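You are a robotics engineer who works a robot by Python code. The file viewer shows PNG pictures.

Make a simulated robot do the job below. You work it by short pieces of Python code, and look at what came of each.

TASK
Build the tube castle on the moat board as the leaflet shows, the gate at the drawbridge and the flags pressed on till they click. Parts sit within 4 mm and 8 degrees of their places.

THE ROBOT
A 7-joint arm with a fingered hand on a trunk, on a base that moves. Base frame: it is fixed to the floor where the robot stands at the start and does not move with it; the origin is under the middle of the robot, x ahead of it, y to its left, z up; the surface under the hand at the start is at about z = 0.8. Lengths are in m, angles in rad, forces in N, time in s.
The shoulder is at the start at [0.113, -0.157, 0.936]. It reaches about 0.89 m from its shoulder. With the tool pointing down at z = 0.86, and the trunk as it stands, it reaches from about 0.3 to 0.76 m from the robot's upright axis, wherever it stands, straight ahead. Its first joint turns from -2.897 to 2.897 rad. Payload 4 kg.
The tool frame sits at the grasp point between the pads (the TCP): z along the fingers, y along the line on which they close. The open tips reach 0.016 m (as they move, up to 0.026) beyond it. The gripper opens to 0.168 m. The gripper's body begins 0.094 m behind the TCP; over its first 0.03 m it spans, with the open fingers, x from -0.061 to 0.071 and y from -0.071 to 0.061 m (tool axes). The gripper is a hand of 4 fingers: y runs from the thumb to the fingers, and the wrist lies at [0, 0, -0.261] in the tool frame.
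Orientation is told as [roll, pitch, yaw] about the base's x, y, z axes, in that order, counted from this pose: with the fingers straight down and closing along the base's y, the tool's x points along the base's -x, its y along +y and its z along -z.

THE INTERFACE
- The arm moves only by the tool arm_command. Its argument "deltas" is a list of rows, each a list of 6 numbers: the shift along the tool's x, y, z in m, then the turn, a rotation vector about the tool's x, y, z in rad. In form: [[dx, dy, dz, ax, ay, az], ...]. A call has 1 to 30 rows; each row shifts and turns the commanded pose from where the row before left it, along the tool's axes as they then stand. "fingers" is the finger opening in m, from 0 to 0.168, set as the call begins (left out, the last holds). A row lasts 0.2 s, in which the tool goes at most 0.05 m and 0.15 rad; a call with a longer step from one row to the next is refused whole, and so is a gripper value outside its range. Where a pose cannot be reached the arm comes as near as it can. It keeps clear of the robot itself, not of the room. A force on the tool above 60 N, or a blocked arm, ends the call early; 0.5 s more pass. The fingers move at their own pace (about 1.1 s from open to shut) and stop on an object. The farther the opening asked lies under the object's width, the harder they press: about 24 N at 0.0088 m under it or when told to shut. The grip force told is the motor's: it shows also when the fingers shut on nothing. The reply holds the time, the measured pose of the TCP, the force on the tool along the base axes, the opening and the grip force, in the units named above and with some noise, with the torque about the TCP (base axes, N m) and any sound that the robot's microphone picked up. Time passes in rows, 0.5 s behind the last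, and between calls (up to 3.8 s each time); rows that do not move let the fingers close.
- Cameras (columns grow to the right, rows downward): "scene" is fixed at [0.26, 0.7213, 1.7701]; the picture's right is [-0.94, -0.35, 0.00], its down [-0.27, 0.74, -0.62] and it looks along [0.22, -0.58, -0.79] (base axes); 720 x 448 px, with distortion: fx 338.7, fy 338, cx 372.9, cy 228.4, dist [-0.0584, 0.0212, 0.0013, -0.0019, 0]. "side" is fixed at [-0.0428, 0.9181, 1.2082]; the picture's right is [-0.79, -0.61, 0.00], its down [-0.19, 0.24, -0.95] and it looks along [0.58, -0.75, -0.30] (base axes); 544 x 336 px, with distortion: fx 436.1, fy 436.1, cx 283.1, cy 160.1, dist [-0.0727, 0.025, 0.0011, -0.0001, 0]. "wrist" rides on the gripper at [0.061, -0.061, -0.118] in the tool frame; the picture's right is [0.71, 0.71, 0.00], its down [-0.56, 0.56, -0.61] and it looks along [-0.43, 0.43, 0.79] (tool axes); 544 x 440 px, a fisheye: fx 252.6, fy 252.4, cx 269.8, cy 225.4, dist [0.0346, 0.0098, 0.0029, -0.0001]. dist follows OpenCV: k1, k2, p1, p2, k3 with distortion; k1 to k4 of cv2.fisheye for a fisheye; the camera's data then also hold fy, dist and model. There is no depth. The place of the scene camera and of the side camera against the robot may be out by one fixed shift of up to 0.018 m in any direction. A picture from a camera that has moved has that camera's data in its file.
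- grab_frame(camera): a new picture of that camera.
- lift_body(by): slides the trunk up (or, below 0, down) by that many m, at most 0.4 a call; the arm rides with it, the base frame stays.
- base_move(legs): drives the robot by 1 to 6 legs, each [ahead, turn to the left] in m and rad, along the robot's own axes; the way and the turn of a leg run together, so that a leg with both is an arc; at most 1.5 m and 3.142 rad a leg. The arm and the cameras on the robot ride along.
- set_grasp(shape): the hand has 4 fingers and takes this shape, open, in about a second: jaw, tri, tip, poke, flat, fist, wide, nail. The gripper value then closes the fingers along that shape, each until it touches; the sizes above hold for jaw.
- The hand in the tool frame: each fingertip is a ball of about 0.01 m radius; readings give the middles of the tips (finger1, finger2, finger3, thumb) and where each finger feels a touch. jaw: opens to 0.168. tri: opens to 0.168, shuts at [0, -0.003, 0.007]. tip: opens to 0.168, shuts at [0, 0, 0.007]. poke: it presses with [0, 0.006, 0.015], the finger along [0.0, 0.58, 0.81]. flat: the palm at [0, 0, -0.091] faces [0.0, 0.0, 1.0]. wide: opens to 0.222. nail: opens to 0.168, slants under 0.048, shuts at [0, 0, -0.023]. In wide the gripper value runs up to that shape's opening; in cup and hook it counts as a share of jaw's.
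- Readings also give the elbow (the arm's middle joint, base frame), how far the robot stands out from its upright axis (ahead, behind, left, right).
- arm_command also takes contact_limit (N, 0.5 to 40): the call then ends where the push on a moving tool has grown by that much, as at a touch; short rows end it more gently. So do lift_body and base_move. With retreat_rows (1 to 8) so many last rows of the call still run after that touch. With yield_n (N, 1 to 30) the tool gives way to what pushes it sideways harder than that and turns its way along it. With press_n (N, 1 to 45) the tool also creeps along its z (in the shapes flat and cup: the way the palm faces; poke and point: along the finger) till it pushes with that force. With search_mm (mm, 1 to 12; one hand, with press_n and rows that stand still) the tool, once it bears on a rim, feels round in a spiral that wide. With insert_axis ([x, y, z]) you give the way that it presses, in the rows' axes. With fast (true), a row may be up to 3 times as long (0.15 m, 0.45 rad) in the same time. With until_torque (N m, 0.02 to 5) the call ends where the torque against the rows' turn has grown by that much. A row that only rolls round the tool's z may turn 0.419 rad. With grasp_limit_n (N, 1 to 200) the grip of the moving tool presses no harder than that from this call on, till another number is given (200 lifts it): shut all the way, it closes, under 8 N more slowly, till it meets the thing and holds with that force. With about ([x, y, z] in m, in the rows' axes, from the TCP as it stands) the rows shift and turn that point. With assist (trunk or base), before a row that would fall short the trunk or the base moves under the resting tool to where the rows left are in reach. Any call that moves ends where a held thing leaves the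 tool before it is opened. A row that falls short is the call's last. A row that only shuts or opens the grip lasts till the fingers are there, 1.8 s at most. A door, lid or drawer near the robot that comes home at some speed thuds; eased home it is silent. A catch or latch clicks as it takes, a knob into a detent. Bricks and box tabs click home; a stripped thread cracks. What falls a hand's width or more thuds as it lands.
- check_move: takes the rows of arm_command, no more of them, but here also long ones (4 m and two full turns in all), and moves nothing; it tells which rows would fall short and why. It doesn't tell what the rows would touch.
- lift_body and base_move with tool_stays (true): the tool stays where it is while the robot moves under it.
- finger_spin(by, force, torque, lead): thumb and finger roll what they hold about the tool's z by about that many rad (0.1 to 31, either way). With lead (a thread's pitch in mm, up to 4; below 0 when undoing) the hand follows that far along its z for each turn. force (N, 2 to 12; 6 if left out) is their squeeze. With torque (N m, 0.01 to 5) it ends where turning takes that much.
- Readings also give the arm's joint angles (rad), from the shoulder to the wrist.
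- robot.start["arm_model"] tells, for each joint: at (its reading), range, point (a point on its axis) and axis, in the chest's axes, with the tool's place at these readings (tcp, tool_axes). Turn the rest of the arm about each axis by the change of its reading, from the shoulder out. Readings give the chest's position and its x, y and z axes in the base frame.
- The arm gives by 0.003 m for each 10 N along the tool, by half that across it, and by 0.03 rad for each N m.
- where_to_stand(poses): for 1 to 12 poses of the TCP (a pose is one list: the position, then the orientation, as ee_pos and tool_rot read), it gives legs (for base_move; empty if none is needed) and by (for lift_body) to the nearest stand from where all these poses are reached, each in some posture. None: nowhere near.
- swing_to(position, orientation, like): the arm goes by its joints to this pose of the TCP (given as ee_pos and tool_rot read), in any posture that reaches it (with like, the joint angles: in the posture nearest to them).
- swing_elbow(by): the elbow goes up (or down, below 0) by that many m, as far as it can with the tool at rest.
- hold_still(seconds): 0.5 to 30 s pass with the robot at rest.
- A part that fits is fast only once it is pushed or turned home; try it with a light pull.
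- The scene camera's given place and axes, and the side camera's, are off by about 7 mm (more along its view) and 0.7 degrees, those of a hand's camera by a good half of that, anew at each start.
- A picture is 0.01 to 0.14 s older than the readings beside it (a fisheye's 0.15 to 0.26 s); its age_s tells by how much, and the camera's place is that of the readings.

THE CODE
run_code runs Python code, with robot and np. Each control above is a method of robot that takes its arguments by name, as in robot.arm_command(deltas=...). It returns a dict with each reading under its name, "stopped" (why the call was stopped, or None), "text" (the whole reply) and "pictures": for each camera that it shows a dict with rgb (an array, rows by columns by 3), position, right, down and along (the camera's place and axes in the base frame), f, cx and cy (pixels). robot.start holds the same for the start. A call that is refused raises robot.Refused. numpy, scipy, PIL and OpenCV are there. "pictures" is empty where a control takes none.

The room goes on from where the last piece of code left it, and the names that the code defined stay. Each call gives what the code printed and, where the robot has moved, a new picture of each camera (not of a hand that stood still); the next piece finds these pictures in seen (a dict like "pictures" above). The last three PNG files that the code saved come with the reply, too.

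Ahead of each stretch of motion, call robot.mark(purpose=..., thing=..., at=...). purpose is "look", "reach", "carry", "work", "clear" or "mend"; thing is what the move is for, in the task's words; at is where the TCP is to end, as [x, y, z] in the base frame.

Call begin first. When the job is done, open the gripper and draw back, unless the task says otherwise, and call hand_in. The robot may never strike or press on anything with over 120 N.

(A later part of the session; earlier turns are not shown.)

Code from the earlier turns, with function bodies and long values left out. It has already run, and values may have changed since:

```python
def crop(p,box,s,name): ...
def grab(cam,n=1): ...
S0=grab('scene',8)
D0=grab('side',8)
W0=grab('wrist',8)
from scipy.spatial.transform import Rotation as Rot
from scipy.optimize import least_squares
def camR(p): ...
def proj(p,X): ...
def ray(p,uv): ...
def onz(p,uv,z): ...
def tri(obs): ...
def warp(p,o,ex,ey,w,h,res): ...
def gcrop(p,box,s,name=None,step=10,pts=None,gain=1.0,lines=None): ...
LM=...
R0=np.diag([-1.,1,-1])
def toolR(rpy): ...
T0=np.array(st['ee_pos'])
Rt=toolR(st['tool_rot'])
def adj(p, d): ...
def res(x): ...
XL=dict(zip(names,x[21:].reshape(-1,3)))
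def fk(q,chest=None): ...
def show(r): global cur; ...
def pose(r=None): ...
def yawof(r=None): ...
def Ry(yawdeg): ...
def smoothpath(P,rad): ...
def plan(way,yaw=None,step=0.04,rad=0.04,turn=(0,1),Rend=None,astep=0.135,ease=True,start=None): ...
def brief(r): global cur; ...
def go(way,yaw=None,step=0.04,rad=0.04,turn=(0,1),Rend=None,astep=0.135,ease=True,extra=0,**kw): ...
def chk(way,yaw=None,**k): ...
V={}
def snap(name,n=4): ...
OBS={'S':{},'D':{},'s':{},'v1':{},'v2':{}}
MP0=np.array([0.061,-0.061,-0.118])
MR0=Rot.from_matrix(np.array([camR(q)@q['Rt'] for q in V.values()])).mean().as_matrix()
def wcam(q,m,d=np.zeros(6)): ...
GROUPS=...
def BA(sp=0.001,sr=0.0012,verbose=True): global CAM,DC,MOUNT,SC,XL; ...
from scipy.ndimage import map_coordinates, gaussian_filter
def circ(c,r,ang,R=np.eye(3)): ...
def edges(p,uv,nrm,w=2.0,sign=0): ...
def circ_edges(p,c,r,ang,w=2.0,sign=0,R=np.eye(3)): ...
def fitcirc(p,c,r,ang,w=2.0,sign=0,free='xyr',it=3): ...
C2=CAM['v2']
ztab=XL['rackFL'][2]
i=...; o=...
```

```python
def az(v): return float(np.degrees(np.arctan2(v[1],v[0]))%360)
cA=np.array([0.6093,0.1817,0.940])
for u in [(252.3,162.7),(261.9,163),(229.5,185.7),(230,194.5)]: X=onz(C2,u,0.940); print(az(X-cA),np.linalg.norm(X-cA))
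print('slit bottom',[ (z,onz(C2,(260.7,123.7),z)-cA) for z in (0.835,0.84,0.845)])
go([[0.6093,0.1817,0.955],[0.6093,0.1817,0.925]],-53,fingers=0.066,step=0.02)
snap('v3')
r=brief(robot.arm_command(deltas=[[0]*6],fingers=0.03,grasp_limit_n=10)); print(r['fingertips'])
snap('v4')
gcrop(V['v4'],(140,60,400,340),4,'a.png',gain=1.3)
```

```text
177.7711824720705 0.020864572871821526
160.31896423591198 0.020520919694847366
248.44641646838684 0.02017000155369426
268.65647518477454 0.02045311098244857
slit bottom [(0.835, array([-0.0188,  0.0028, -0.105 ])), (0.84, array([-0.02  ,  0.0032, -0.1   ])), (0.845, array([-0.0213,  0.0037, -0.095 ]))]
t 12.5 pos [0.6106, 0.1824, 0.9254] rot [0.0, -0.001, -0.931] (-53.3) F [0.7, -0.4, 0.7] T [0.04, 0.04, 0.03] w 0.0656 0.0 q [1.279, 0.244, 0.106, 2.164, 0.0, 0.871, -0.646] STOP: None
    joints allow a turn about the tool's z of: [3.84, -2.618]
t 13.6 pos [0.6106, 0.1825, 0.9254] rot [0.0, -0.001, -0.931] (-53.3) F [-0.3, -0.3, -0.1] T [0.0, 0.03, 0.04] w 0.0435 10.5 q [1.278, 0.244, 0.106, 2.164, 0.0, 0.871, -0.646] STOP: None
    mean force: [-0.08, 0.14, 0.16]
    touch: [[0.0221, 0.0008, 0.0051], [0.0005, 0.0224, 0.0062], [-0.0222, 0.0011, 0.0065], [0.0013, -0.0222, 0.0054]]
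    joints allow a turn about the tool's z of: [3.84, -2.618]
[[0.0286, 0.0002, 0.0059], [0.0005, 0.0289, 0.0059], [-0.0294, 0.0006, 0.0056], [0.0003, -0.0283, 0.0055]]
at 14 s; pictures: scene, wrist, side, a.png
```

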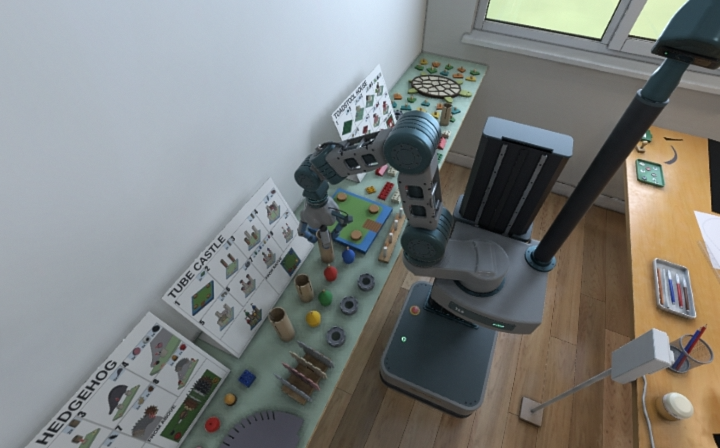

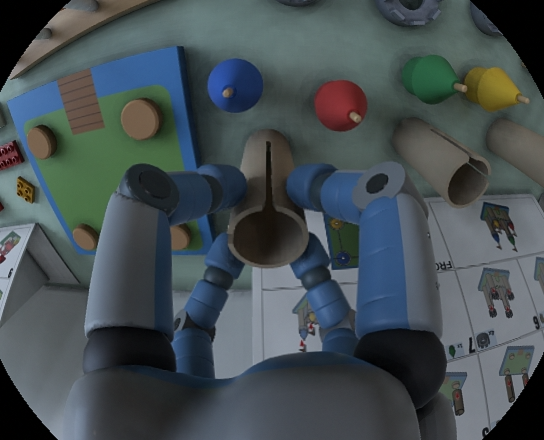

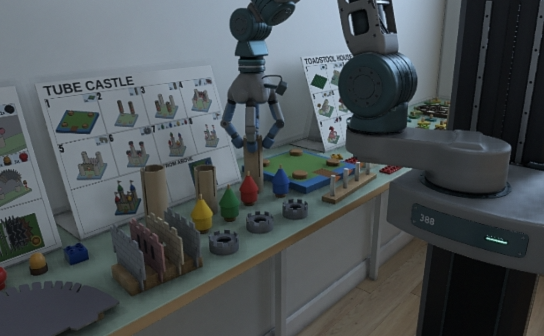

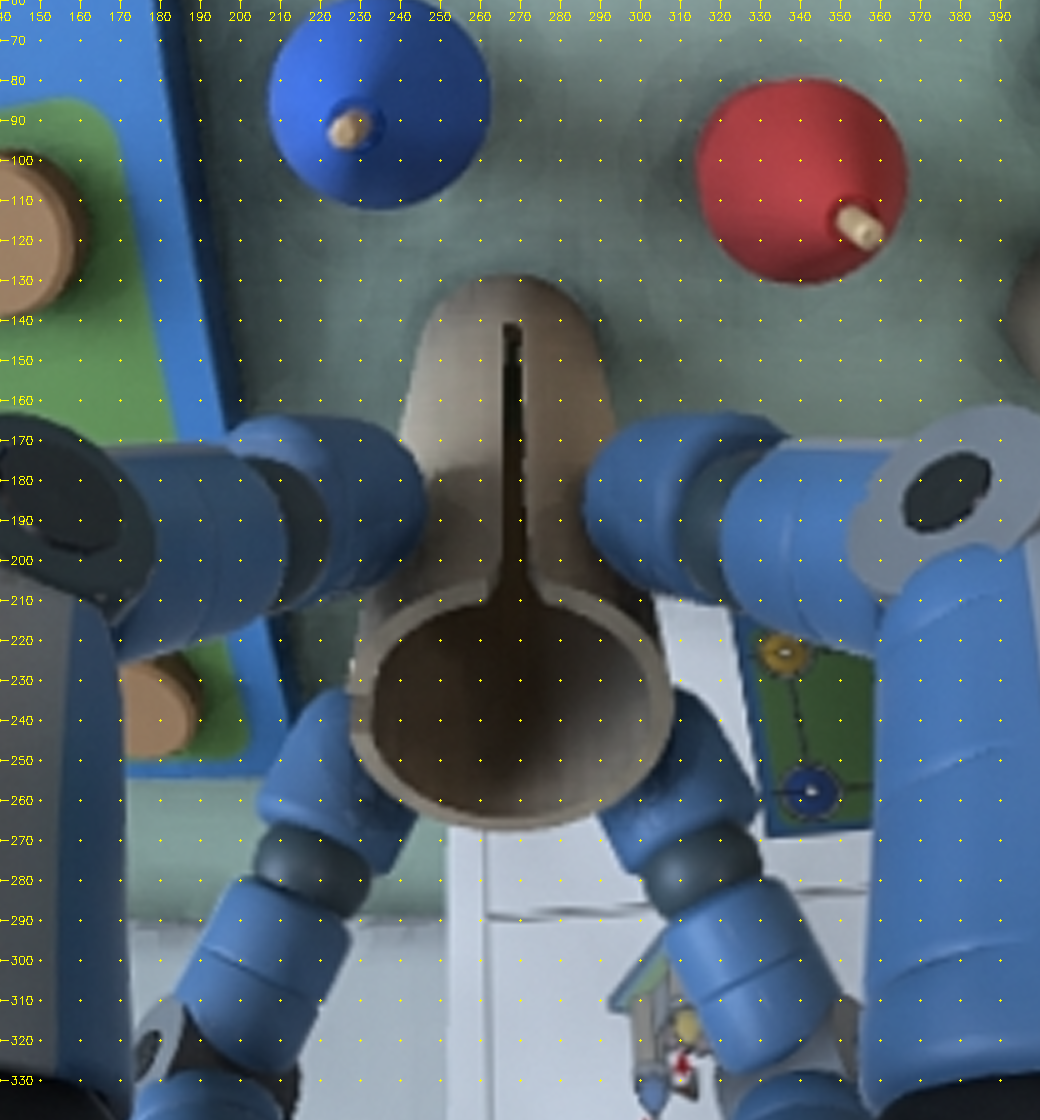

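```python
RO,RI=0.022,0.0195
def tcam(q):
    # camera in an upright hand frame H: origin TCP, z up (=-tool z), x = -tool x, y = tool y
    c=dict(q); c['position']=R0@(MP0+MOUNT[:3]); M=MR0@Rot.from_rotvec(MOUNT[3:6]).as_matrix().T@R0.T
    c['right'],c['down'],c['along']=M; return c
def held_tube(q,L,ztop=0.0145,slits=(225,315),show=None):
    c=tcam(q); ang=np.array([a for a in range(0,360,4) if all(abs((a-s+180)%360-180)>22 for s in slits)])
    top=np.array([0,0,ztop])
    top,ri,m,e1=fitcirc(c,top,RI,ang,w=2.5,sign=1,free='xyz')
    bot,_,m2,e2=fitcirc(c,top-[0,0,L],RO,np.r_[155:300:5],w=3,free='xy')
    ax=(top-bot)/np.linalg.norm(top-bot); out=[];pts=[e1,e2]
    s=slits[0]
    for h in np.arange(0.012,L-0.04,0.006):
        cc=top-ax*h; A=np.arange(s-16,s+16.01,0.25); uv=proj(c,circ(cc,0.0215,A))
        g=map_coordinates(c['f32'].mean(2),[uv[:,1],uv[:,0]],order=3); d=np.gradient(gaussian_filter(g,2))
        i,j=d.argmin(),d.argmax()
        if i<j: out.append([(A[i]+A[j])/2,np.radians(A[j]-A[i])*21.5]); pts.append(uv[[i,j]])
    out=np.array(out)
    print('top',top,round(m,2),'bot',bot,round(m2,2),'slit',np.round(out[:,0],1),'width',np.median(out[:,1]))
    if show: gcrop(c,(200,100,340,290),6,show,gain=1.4,pts=np.vstack(pts))
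    return top,bot,float(np.median(out[:,0]))
LT=0.136
top,bot,sl=held_tube(V['v4'],LT)
CY=-6.0
yaw=180+CY-sl; print('yaw',yaw)
robot.mark(purpose='carry',thing='tall tube',at=[0.683,0.062,0.944])
go([[0.6106,0.1825,0.985],[0.635,0.085,0.985],[0.683,0.062,0.98],[0.683,0.062,0.964]],yaw,step=0.03,rad=0.03)
snap('v5')
top,bot,sl=held_tube(V['v5'],LT,show='a.png')
```

```text
top [-0.0011  0.0017  0.015 ] 0.13 bot [-0.0006  0.0008 -0.121 ] 0.1 slit [222.6 222.5 222.8 222.9 222.9 222.4 222.9 222.9 223.  222.9 222.8 223.1 223.2 222.6] width 3.2834006553143325
yaw -48.875
t 15.7 pos [0.6829, 0.0624, 0.9643] rot [0.003, 0.004, -0.851] (-48.8) F [0.3, -0.5, -0.6] T [0.01, 0.02, 0.03] w 0.0435 10.0 q [1.499, 0.243, 0.307, 1.745, -0.009, 1.089, -0.937] STOP: None
    touch: [[0.0216, 0.0013, 0.0059], [-0.0003, 0.0232, 0.0057], [-0.0212, 0.001, 0.0057], [0.0007, -0.0218, 0.0062]]
    joints allow a turn about the tool's z of: [4.014, -2.269]
top [-0.001   0.0022  0.0147] 0.12 bot [-0.0007  0.0001 -0.1213] 0.1 slit [223.  222.9 222.8 222.9 223.  222.9 222.9 222.9 222.8 222.6 222.6 222.6 223.2 222.1] width 3.2834006553143325
at 16 s; pictures: scene, wrist, side, a.png
```

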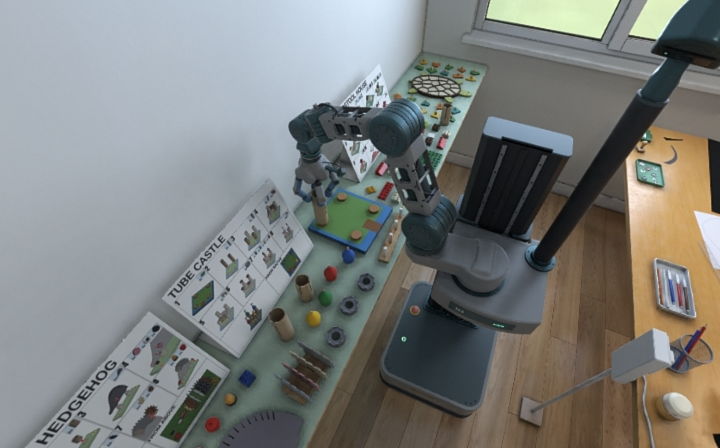

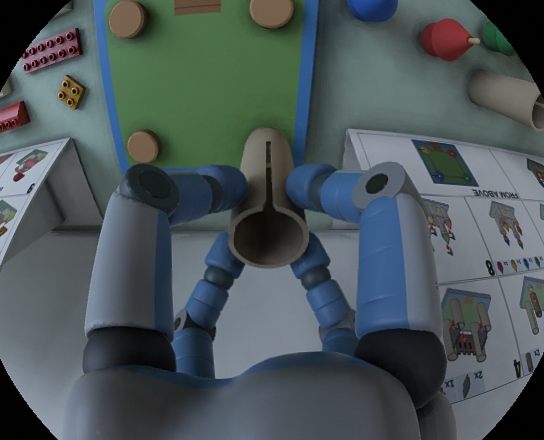

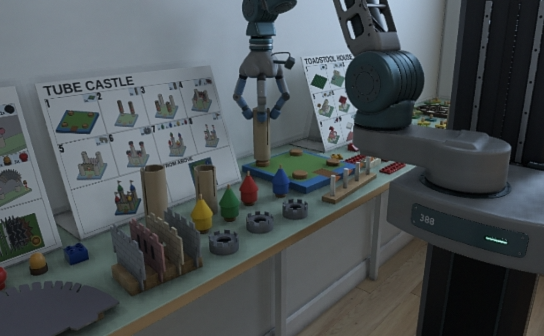

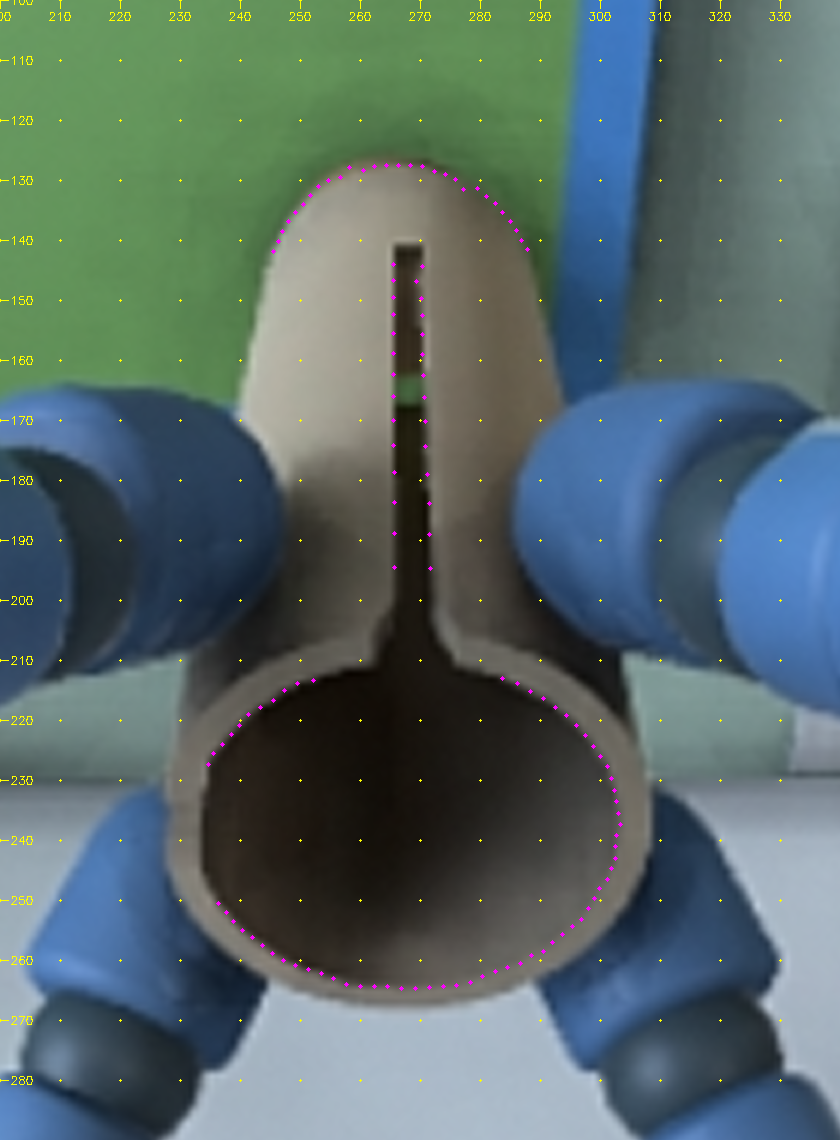

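```python
from scipy.spatial import ConvexHull
def hull(p,c,prof,R=np.eye(3),n=90):
    P=np.vstack([circ(np.array(c)+R@[0,0,z],r,np.linspace(0,360,n,endpoint=False),R) for r,z in prof])
    uv=proj(p,P); h=ConvexHull(uv); return uv[h.vertices],h.equations
def chroma(p,kind):
    im=p['f32']; s=im.sum(2)+20
    g={'rg':(im[...,0]-im[...,1])/s,'gb':(im[...,1]-im[...,2])/s}[kind]*600
    return {'f32':np.stack([g]*3,-1)}
def fitsil(p,c,prof,img=None,w=2.5,free='xy',sign=0,mask=None,R=np.eye(3),it=3,gmin=4):
    c=np.array(c,float); ii=['xyz'.index(k) for k in free]
    for t in range(it):
        H,_=hull(p,c,prof,R); H=np.vstack([H,H[:1]]); s=np.r_[0,np.cumsum(np.linalg.norm(np.diff(H,axis=0),axis=1))]
        ss=np.arange(0,s[-1],1.5); f=lambda a:np.stack([np.interp(a%s[-1],s,H[:,k]) for k in(0,1)],1)
        uv=f(ss); tt=f(ss+1)-f(ss-1); tt/=np.linalg.norm(tt,axis=1)[:,None]; n=np.stack([tt[:,1],-tt[:,0]],1)
        e,g,ok=edges(img or p,uv,n,w if t==0 else min(w,1.5),sign); ok&=(g>gmin)&(uv[:,1]>2)&(uv[:,0]>2)&(uv[:,0]<p['rgb'].shape[1]-3)
        if mask is not None: ok&=mask(uv)
        e=e[ok]
        def res(x):
            cc=c.copy();cc[ii]=x;_,E=hull(p,cc,prof,R); return (e@E[:,:2].T+E[:,2]).max(1)
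        so=least_squares(res,c[ii],loss='soft_l1',f_scale=0.25,x_scale=0.001,diff_step=None); c[ii]=so.x
    return c,round(float(np.median(np.abs(so.fun))),2),round(float(np.median(so.fun)),2),e
PEG=[(0.0162,0),(0.0187,-0.003),(0.0187,-0.0105)]
def pegs(c,keys,masks={}):
    out={}
    for k in keys:
        f=fitsil(c,XL[k],PEG,img=chroma(c,'rg'),sign=-1,mask=masks.get(k)); out[k]=f; print(k,f[0],'d',np.round((f[0]-XL[k])*1000,1),f[1:3],len(f[3]))
    return out
for v,keys in (('s',['pFR','pFL','pBR','pBL']),('v1',['pFR','pFL','pBR']),('v2',['pFR','pFL','pBL']),('v3',['pFR','pFL']),('v4',['pFR','pFL','pBR']),('v5',['pFR','pFL','pBR'])):
    print(v); c=CAM[v] if v in CAM else wcam(V[v],MOUNT); o=pegs(c,keys)
gcrop(c,(90,0,330,190),6,'a.png',gain=1.4,pts=np.vstack([f[3] for f in o.values()]),lines=[hull(c,XL['pBL'],PEG)[0]])
```

```text
s
pFR [ 0.5376 -0.0568  0.8324] d [2.2 0.7 0. ] (0.59, 0.59) 44
pFL [0.5525 0.0794 0.8324] d [3.1 2.1 0. ] (0.52, 0.52) 37
pBR [ 0.6737 -0.0714  0.8324] d [3.8 0.6 0. ] (0.4, 0.4) 36
pBL [0.6884 0.0648 0.8325] d [5.1 2.3 0. ] (0.31, 0.31) 32
v1
pFR [ 0.5364 -0.0605  0.8324] d [ 1.1 -3.   0. ] (0.3, 0.3) 51
pFL [0.5509 0.0753 0.8324] d [ 1.5 -2.   0. ] (0.39, 0.39) 54
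pBR [ 0.6722 -0.075   0.8324] d [ 2.3 -3.1  0. ] (0.31, 0.31) 43
v2
pFR [ 0.5357 -0.0605  0.8324] d [ 0.3 -3.1  0. ] (0.28, 0.21) 57
pFL [0.55   0.0755 0.8324] d [ 0.7 -1.8  0. ] (0.68, 0.68) 71
pBL [0.6858 0.0609 0.8325] d [ 2.6 -1.6  0. ] (0.69, 0.69) 57
v3
pFR [ 0.5367 -0.0598  0.8324] d [ 1.3 -2.3  0. ] (0.48, 0.4) 64
pFL [0.5514 0.0776 0.8324] d [2.1 0.3 0. ] (0.32, 0.23) 61
v4
pFR [ 0.5364 -0.061   0.8324] d [ 1.1 -3.5  0. ] (0.48, 0.47) 64
pFL [0.5512 0.0773 0.8324] d [1.8 0.  0. ] (0.18, 0.11) 54
pBR [ 0.6727 -0.0763  0.8324] d [ 2.8 -4.4  0. ] (0.37, 0.35) 52
v5
pFR [ 0.5342 -0.0592  0.8324] d [-1.2 -1.7  0. ] (0.3, 0.1) 47
pFL [0.5485 0.0776 0.8324] d [-0.8  0.3  0. ] (0.18, 0.07) 40
pBR [ 0.6698 -0.0747  0.8324] d [-0.1 -2.7  0. ] (0.77, 0.77) 67
at 16 s; pictures: a.png
```

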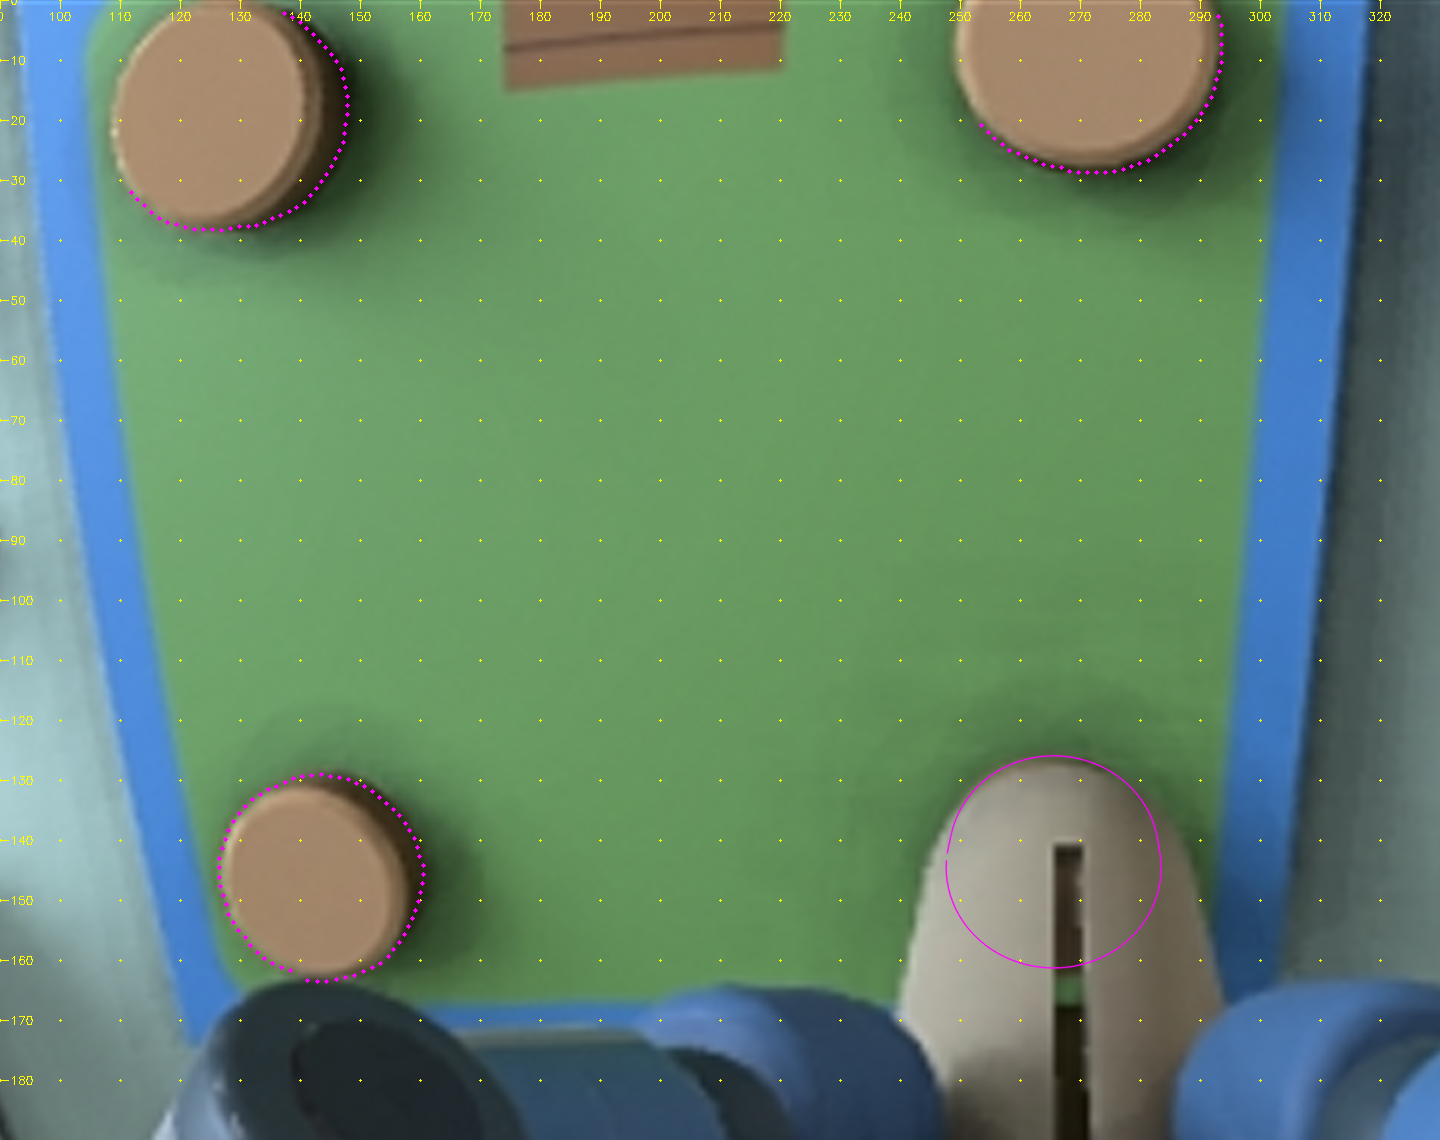

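```python
gcrop(V['v4'],(0,30,240,270),5.5,'a.png',gain=1.3)
gcrop(V['v4'],(310,50,544,280),5.5,'b.png',gain=1.3)
gcrop(V['v5'],(330,0,544,200),6,'c.png',gain=1.3)
```

```text
at 16 s; pictures: a.png, b.png, c.png
```

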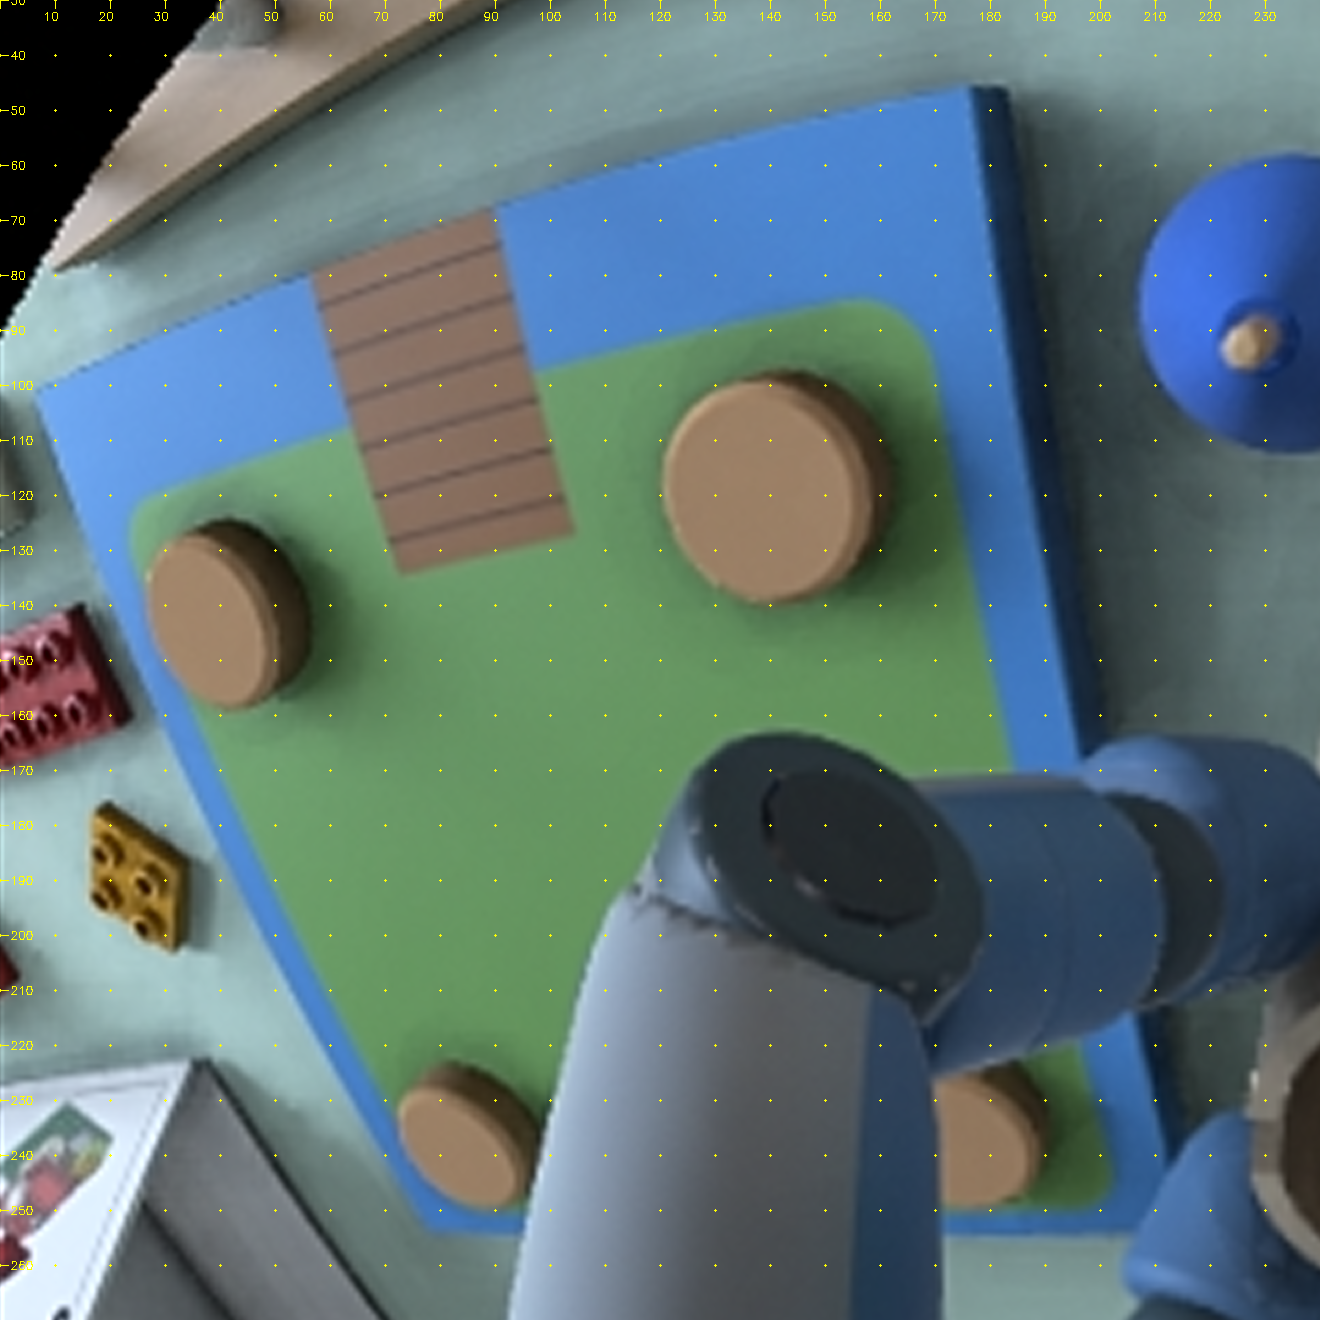

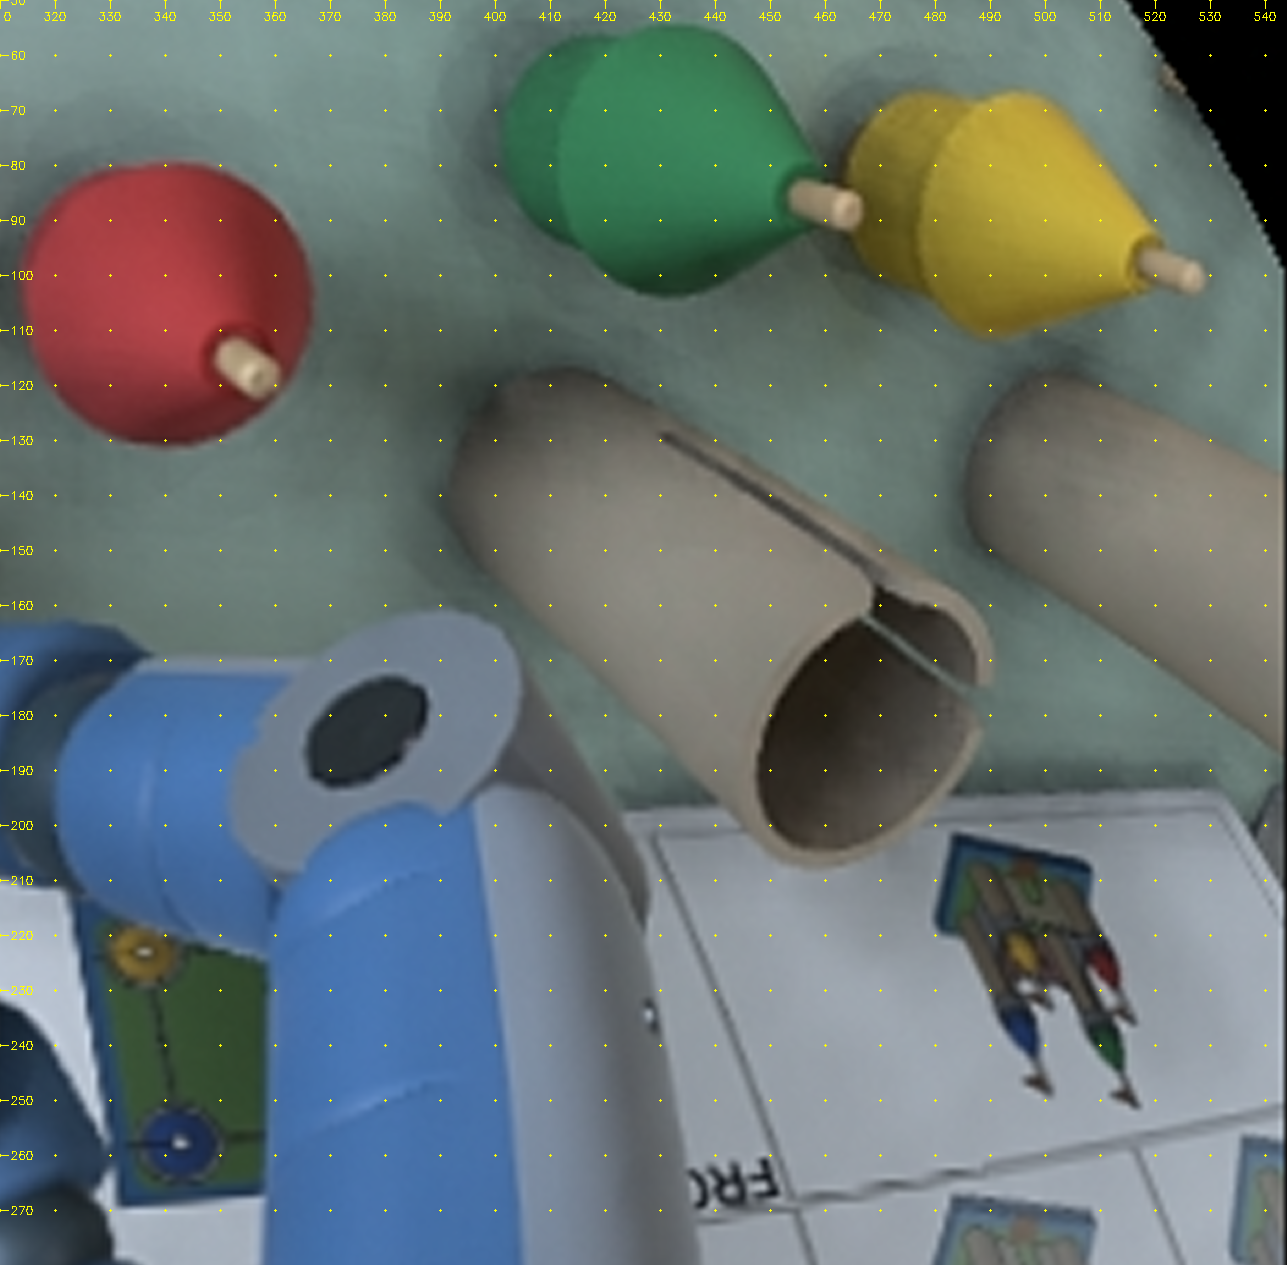

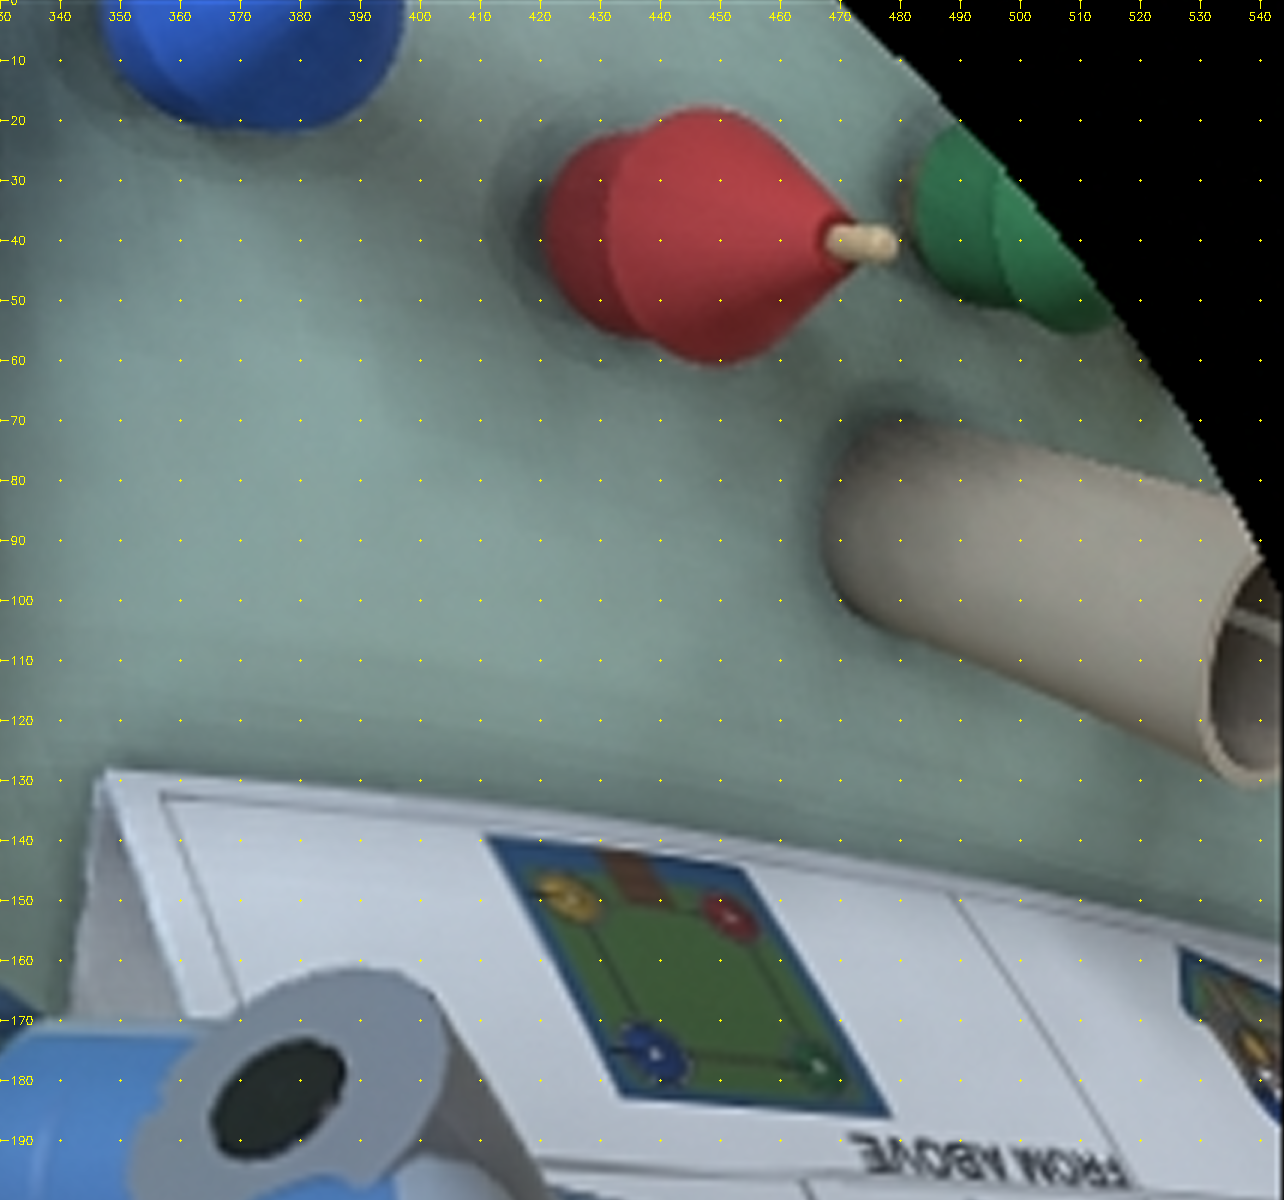

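```python
OBS['v4']=dict(cFL=(176.4,45.6),cFR=(6.5,102.2),cBR=(78.2,253.8),dFR=(56.4,79.6),dFL=(89.8,67.5),dBR=(72.7,134.7),dBL=(104.7,127.1),pFL=(139,119.6),pFR=(37.3,143.1),pBR=(82.4,238.5),blue=(226.5,92.7),red=(357.3,118.9),green=(464.2,88.4),yellow=(526.9,100.2),aBR=(331.5,269.5))
OBS['v5']=dict(pBR=(141.4,147.7),pFR=(125.2,18.2),pFL=(270.4,5.5),dBR=(174,15.2),dBL=(220.8,11.3),red=(477.7,40.7),aFR=(410.5,139),aBR=(433.2,182.8),aBL=(478.7,186.2))
BA(sp=0.0006)
c=CAM['v5']; RH=c['Rtc']@R0
b=c['tcpc']+RH@bot; t=c['tcpc']+RH@top; print('bottom',b,'top',t,'peg',XL['pBL'], 'slit az',az(RH@[np.cos(np.radians(sl)),np.sin(np.radians(sl)),0]))
for a,b_ in(('pBL','pFL'),('pBR','pFR'),('pFR','pFL'),('pBR','pBL'),('cBR','cFR'),('cBL','cFL'),('cFR','cFL'),('cBR','cBL')): print(a,b_,az(XL[b_]-XL[a]),np.linalg.norm(XL[b_]-XL[a]))
```

```text
cost 55.53145929055054 mount [ 0.0038 -0.0001 -0.0005 -0.0006  0.0033 -0.0001] sd [0.0013 0.0011 0.003  0.0017 0.0018 0.0022]
s [-0.0003  0.0001  0.0003  0.0003 -0.0001  0.0001] given-fit [-0.0004  0.0003 -0.0009]
v1 [ 0.0002 -0.0004  0.0002 -0.0007 -0.0002 -0.0002] given-fit [ 0.0011 -0.0005 -0.0019]
v2 [ 0.0001  0.0002  0.0007 -0.0003  0.001  -0.0007] given-fit [ 0.001  -0.0036 -0.0009]
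v4 [-0.0009 -0.0009 -0.0006  0.0006 -0.0001  0.0008] given-fit [ 0.0008 -0.0021  0.0003]
v5 [ 0.0007  0.0008 -0.0005  0.0003 -0.0007  0.0001] given-fit [ 0.0015 -0.0026 -0.002 ]
pFR [ 0.5353 -0.0573  0.8337] [1.  1.  3.1] S[ 0.1 -0.1] D[0.2 0.7] s[0.  0.4] v1[ 0.2 -0.4] v2[-0.5  0.1] v4[0.5 0.1] v5[-0.   0.1]
pFL [0.5497 0.0772 0.8335] [1.  1.  3.1] S[0.1 0.2] D[0.2 0.1] s[0.2 0.3] v1[-0.1 -0.2] v2[-0.3  0. ] v4[-0.3 -0.1] v5[0.7 1.1]
pBR [ 0.6697 -0.0724  0.8336] [1.1 1.  3.2] S[ 0.1 -0.2] D[0.3 0.2] s[-0.3  0.3] v1[-0.1 -0.3] v4[0.8 0.4] v5[ 0.  -0.4]
pBL [0.6834 0.0623 0.8337] [1.1 1.1 3.2] S[ 0.2 -0.2] s[-0.1 -0.4] v2[0.2 0. ]
cFR [ 0.4755 -0.0927  0.8228] [1.1 1.1 3.1] S[-0.1 -0.1] s[-0.   0.3] v2[-0.2  0.2] v4[-0.1 -0.4]
cFL [0.4977 0.1249 0.8228] [1.1 1.1 3.1] S[0.2 0.2] D[ 0.1 -0.1] s[0.2 0.5] v1[-1.1  0.4] v2[-0.4 -0.4] v4[0.1 0.1]
cBR [ 0.703  -0.1174  0.8229] [1.1 1.1 3.1] S[0.  0.7] s[-0.   0.2] v1[-0.3 -0.2] v4[0.1 0. ]
cBL [0.7261 0.0999 0.823 ] [1.2 1.1 3.1] S[-0.1 -0.4] D[-0.1 -0. ] s[0. 0.] v2[-0.  -0.1]
f1 [ 0.4358 -0.065   0.8627] [1.1 1.1 3.1] S[-0.1  0.1] D[ 0.1 -0.2] s[ 0. -0.]
f2 [ 0.4344 -0.0059  0.8627] [1.1 1.1 3.1] S[-0. -0.] D[-0.1 -0.2] s[-0.1 -0.1] v2[ 0.  -0.1]
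f3 [0.4332 0.0542 0.8627] [1.1 1.1 3.1] S[ 0.  -0.1] D[-0.1  0.1] s[-0.1 -0. ] v2[ 0.  -0.1]
f4 [0.4318 0.1145 0.8627] [1.1 1.1 3.1] S[0.1 0. ] D[0.1 0.2] s[0.  0.1] v1[-0.1  0. ]
blue [0.54   0.1682 0.8827] [1.1 1.1 3.1] S[-0.1  0. ] D[ 0.1 -0.1] s[ 0.3 -0.3] v1[ 0.  -0.1] v2[0.1 0.1] v4[-0.1  0.1]
red [0.5668 0.2485 0.8827] [1.2 1.2 3.1] S[0.2 0.4] D[-0.2 -0.2] s[ 0. -0.] v1[-0.1  0.2] v2[0.5 0.3] v4[-0.2 -0.2] v5[-0.1 -0.2]
green [0.5454 0.3313 0.8826] [1.3 1.4 3.1] S[-0.1  0.1] D[ 0.1 -0.2] v1[0.2 0.2] v2[-0.1  0.2] v4[ 0.  -0.1]
yellow [0.5494 0.403  0.8826] [1.4 1.6 3.1] S[-0.3 -0.4] D[-0.2  0.1] v1[-0.1 -0.4] v2[ 0.1 -0.1] v4[0.  0.1]
r1 [0.4546 0.2281 0.8207] [1.3 1.3 3.2] S[ 0.1 -0. ] D[-0.3  0.2] v1[-0.  -0.1]
r2 [0.4731 0.3212 0.8206] [1.4 1.4 3.2] S[0.2 0. ] D[-0.1 -0.2] v1[ 0. -0.]
r3 [0.471  0.4236 0.8207] [1.5 1.7 3.2] S[ 0.1 -0.1] D[0.2 0.1] v1[-0.   0.3]
rackFL [0.4769 0.6151 0.8046] [2.3 2.2 3.6] S[ 0.1 -0.1] D[-0.1  0. ]
rackBLt [0.5456 0.6043 0.825 ] [2.3 2.2 3.6] S[-0.2  0.1] D[ 0.1 -0. ]
gpBL [ 0.5078 -0.3663  0.8047] [1.7 1.7 3.7] S[-0.1 -0.1] D[-0.3 -0.1] s[ 0.1 -0.2]
dFR [ 0.4839 -0.0054  0.8231] [1.  1.1 3.1] S[0.4 0. ] s[-0.  -0.5] v1[-0.2  0.8] v2[0. 0.] v4[ 0.1 -0.2]
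dFL [0.4889 0.0378 0.8229] [1.  1.  3.1] S[-0.1  0.6] s[0.2 0.1] v1[ 0.1 -0.2] v2[-0.  -0.1] v4[-0.1  0.6]
dBR [ 0.5429 -0.0124  0.823 ] [1.  1.  3.1] S[-0.5 -0.4] s[-0.1 -0.5] v1[-0.1  0.3] v2[ 0.2 -0.1] v4[-0.1 -0.2] v5[ 0.1 -0. ]
dBL [0.5475 0.0316 0.8233] [1.  1.  3.1] S[-0.5  0.1] s[-0.2 -0.3] v1[0.4 0. ] v2[0.4 0.1] v4[-0.  -0.1] v5[-0.3  0. ]
aFR [0.6833 0.2314 0.8202] [1.4 1.2 3.3] v1[-0.1 -0.2] v2[ 0.  -0.2] v5[0.1 0.3]
aBR [0.707  0.2306 0.8832] [1.4 1.2 3.2] v1[ 0.2 -0. ] v2[-0.2 -0.2] v4[-0.   0.1] v5[0.1 0.2]
aBL [0.7098 0.2958 0.8843] [1.5 1.5 3.3] v1[0.4 0.1] v2[-0.1  0.6] v5[-0.  -0.3]
bottom [0.6832 0.0644 0.8424] top [0.6846 0.0653 0.9784] peg [0.6834 0.0623 0.8337] slit az 174.11942999070513
pBL pFL 173.6286867233778 0.13453800979280472
pBR pFR 173.62476404672643 0.13525469045957303
pFR pFL 83.90414698910041 0.13529940452669412
pBR pBL 84.2076460266766 0.13531395122414927
cBR cFR 173.7853479041816 0.2287792978125456
cBL cFL 173.7529292737346 0.22980761694752053
cFR cFL 84.18539083713264 0.21868749696442139
cBR cBL 83.91606998599754 0.21855270524281117
at 16 s; pictures: none, as the robot has not moved
```

```python
def rel(d): return pose()[0]+np.array(d,float)
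go([rel([0,-0.002,-0.006]),rel([0,-0.002,-0.024])],np.degrees(yawof())-0.2,step=0.004,rad=0.002,contact_limit=4)
snap('v6')
top,bot,sl=held_tube(V['v6'],LT,show='a.png')
```

```text
t 17.9 pos [0.6834, 0.0608, 0.9437] rot [-0.001, -0.002, -0.85] (-48.7) F [0.3, -0.2, 2.4] T [0.07, 0.0, -0.01] w 0.0437 9.4 q [1.496, 0.248, 0.335, 1.78, 0.0, 1.025, -0.949] STOP: stopped in row 8: the force on the tool changed by as much as was asked; the commanded pose now lies on the row's line, as far along as the tool got
    touch: [[0.0221, 0.0009, 0.0054], [-0.0009, 0.0225, 0.0055], [-0.022, 0.0011, 0.0063], [0.0004, -0.0222, 0.0058]]
    joints allow a turn about the tool's z of: [4.014, -2.269]
    stopped in row 8: the force on the tool changed by as much as was asked; the commanded pose now lies on the row's line, as far along as the tool got
top [0.0002 0.0024 0.0148] 0.12 bot [-0.0013  0.0018 -0.1212] 0.1 slit [223.  223.  223.  223.1 223.  222.5 222.5 222.6 222.6 223.2 223.2 223.4 223.5 222.8] width 3.2834006553143325
at 18 s; pictures: scene, wrist, side, a.png
```

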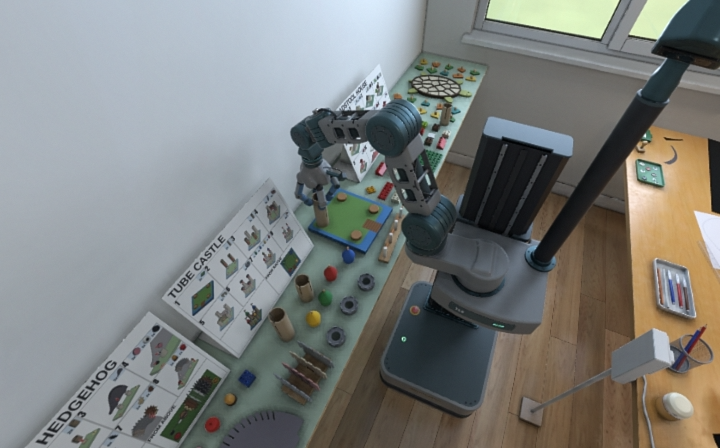

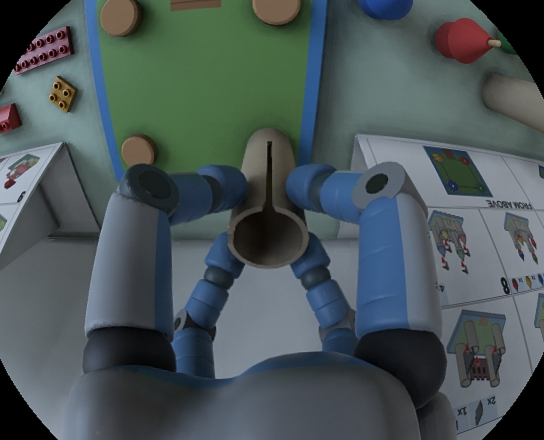

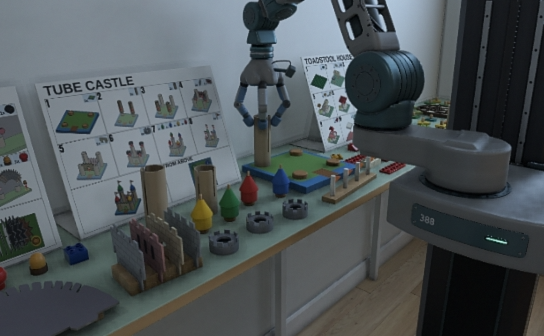

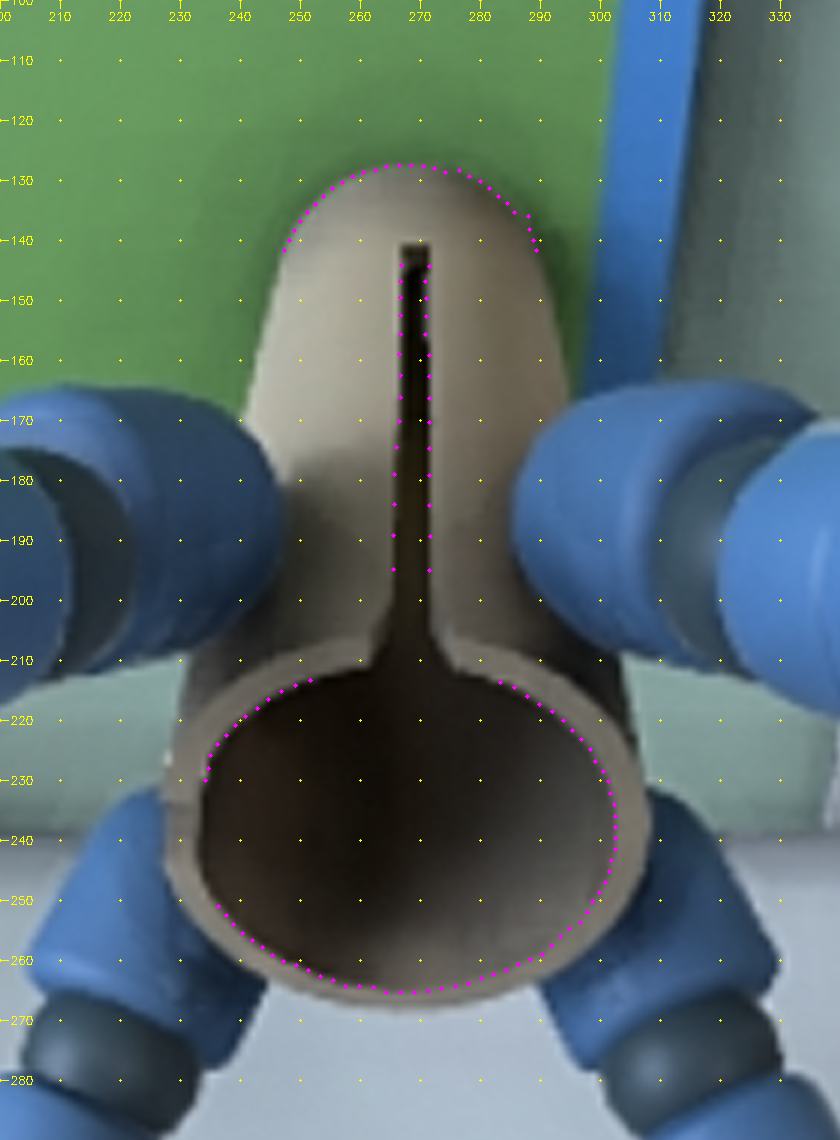

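```python
ZT=0.8042; ZB=0.8226
for v,u in (('v1',(311.3,280)),):
    print('tC top',onz(CAM[v],u,ZT+LT), tri([(SC,(276.2,314.2)),(DC,(152.3,167.8)),(CAM[v],u)]))
print('tB',tri([(SC,(301.5,279.8)),(DC,(204.3,167.7)),(CAM['v1'],(243,224)),(CAM['v4'],(468,183))]))
robot.mark(purpose='clear',thing='tall tube',at=[0.683,0.061,0.995])
brief(robot.arm_command(deltas=[[0]*6],fingers=0.07))
robot.mark(purpose='reach',thing='tall tube',at=[0.609,0.462,0.925])
go([rel([0,0,0.06]),[0.615,0.16,1.01],[0.609,0.45,1.0],[0.609,0.462,0.965]],-128,turn=(0.12,0.92),rad=0.04)
snap('v7')
gcrop(V['v7'],(0,0,544,440),2.6,'a.png',step=0,gain=1.2)
```

```text
tC top [0.6082 0.4636 0.9402] (array([0.6089, 0.4639, 0.9398]), [0.8, 0.6, 0.4])
tB (array([0.6112, 0.3343, 0.9039]), [0.2, 0.2, 0.2, 0.2])
t 19.1 pos [0.6834, 0.0603, 0.9434] rot [-0.001, -0.003, -0.85] (-48.7) F [0.1, -0.1, -0.3] T [0.0, -0.03, -0.02] w 0.069 0.0 q [1.496, 0.246, 0.335, 1.78, 0.005, 1.025, -0.951] STOP: None
    mean force: [-0.17, 0.03, 0.45]
    joints allow a turn about the tool's z of: [4.014, -2.269]
t 22.6 pos [0.609, 0.4633, 0.9647] rot [0.002, 0.002, -2.231] (-127.8) F [0.2, -0.6, -0.8] T [-0.02, 0.0, -0.02] w 0.0696 0.1 q [0.668, 0.347, 0.384, 1.628, 0.0, 1.127, 1.162] STOP: None
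    joints allow a turn about the tool's z of: [1.92, -4.363]
at 23 s; pictures: scene, wrist, side, a.png
```

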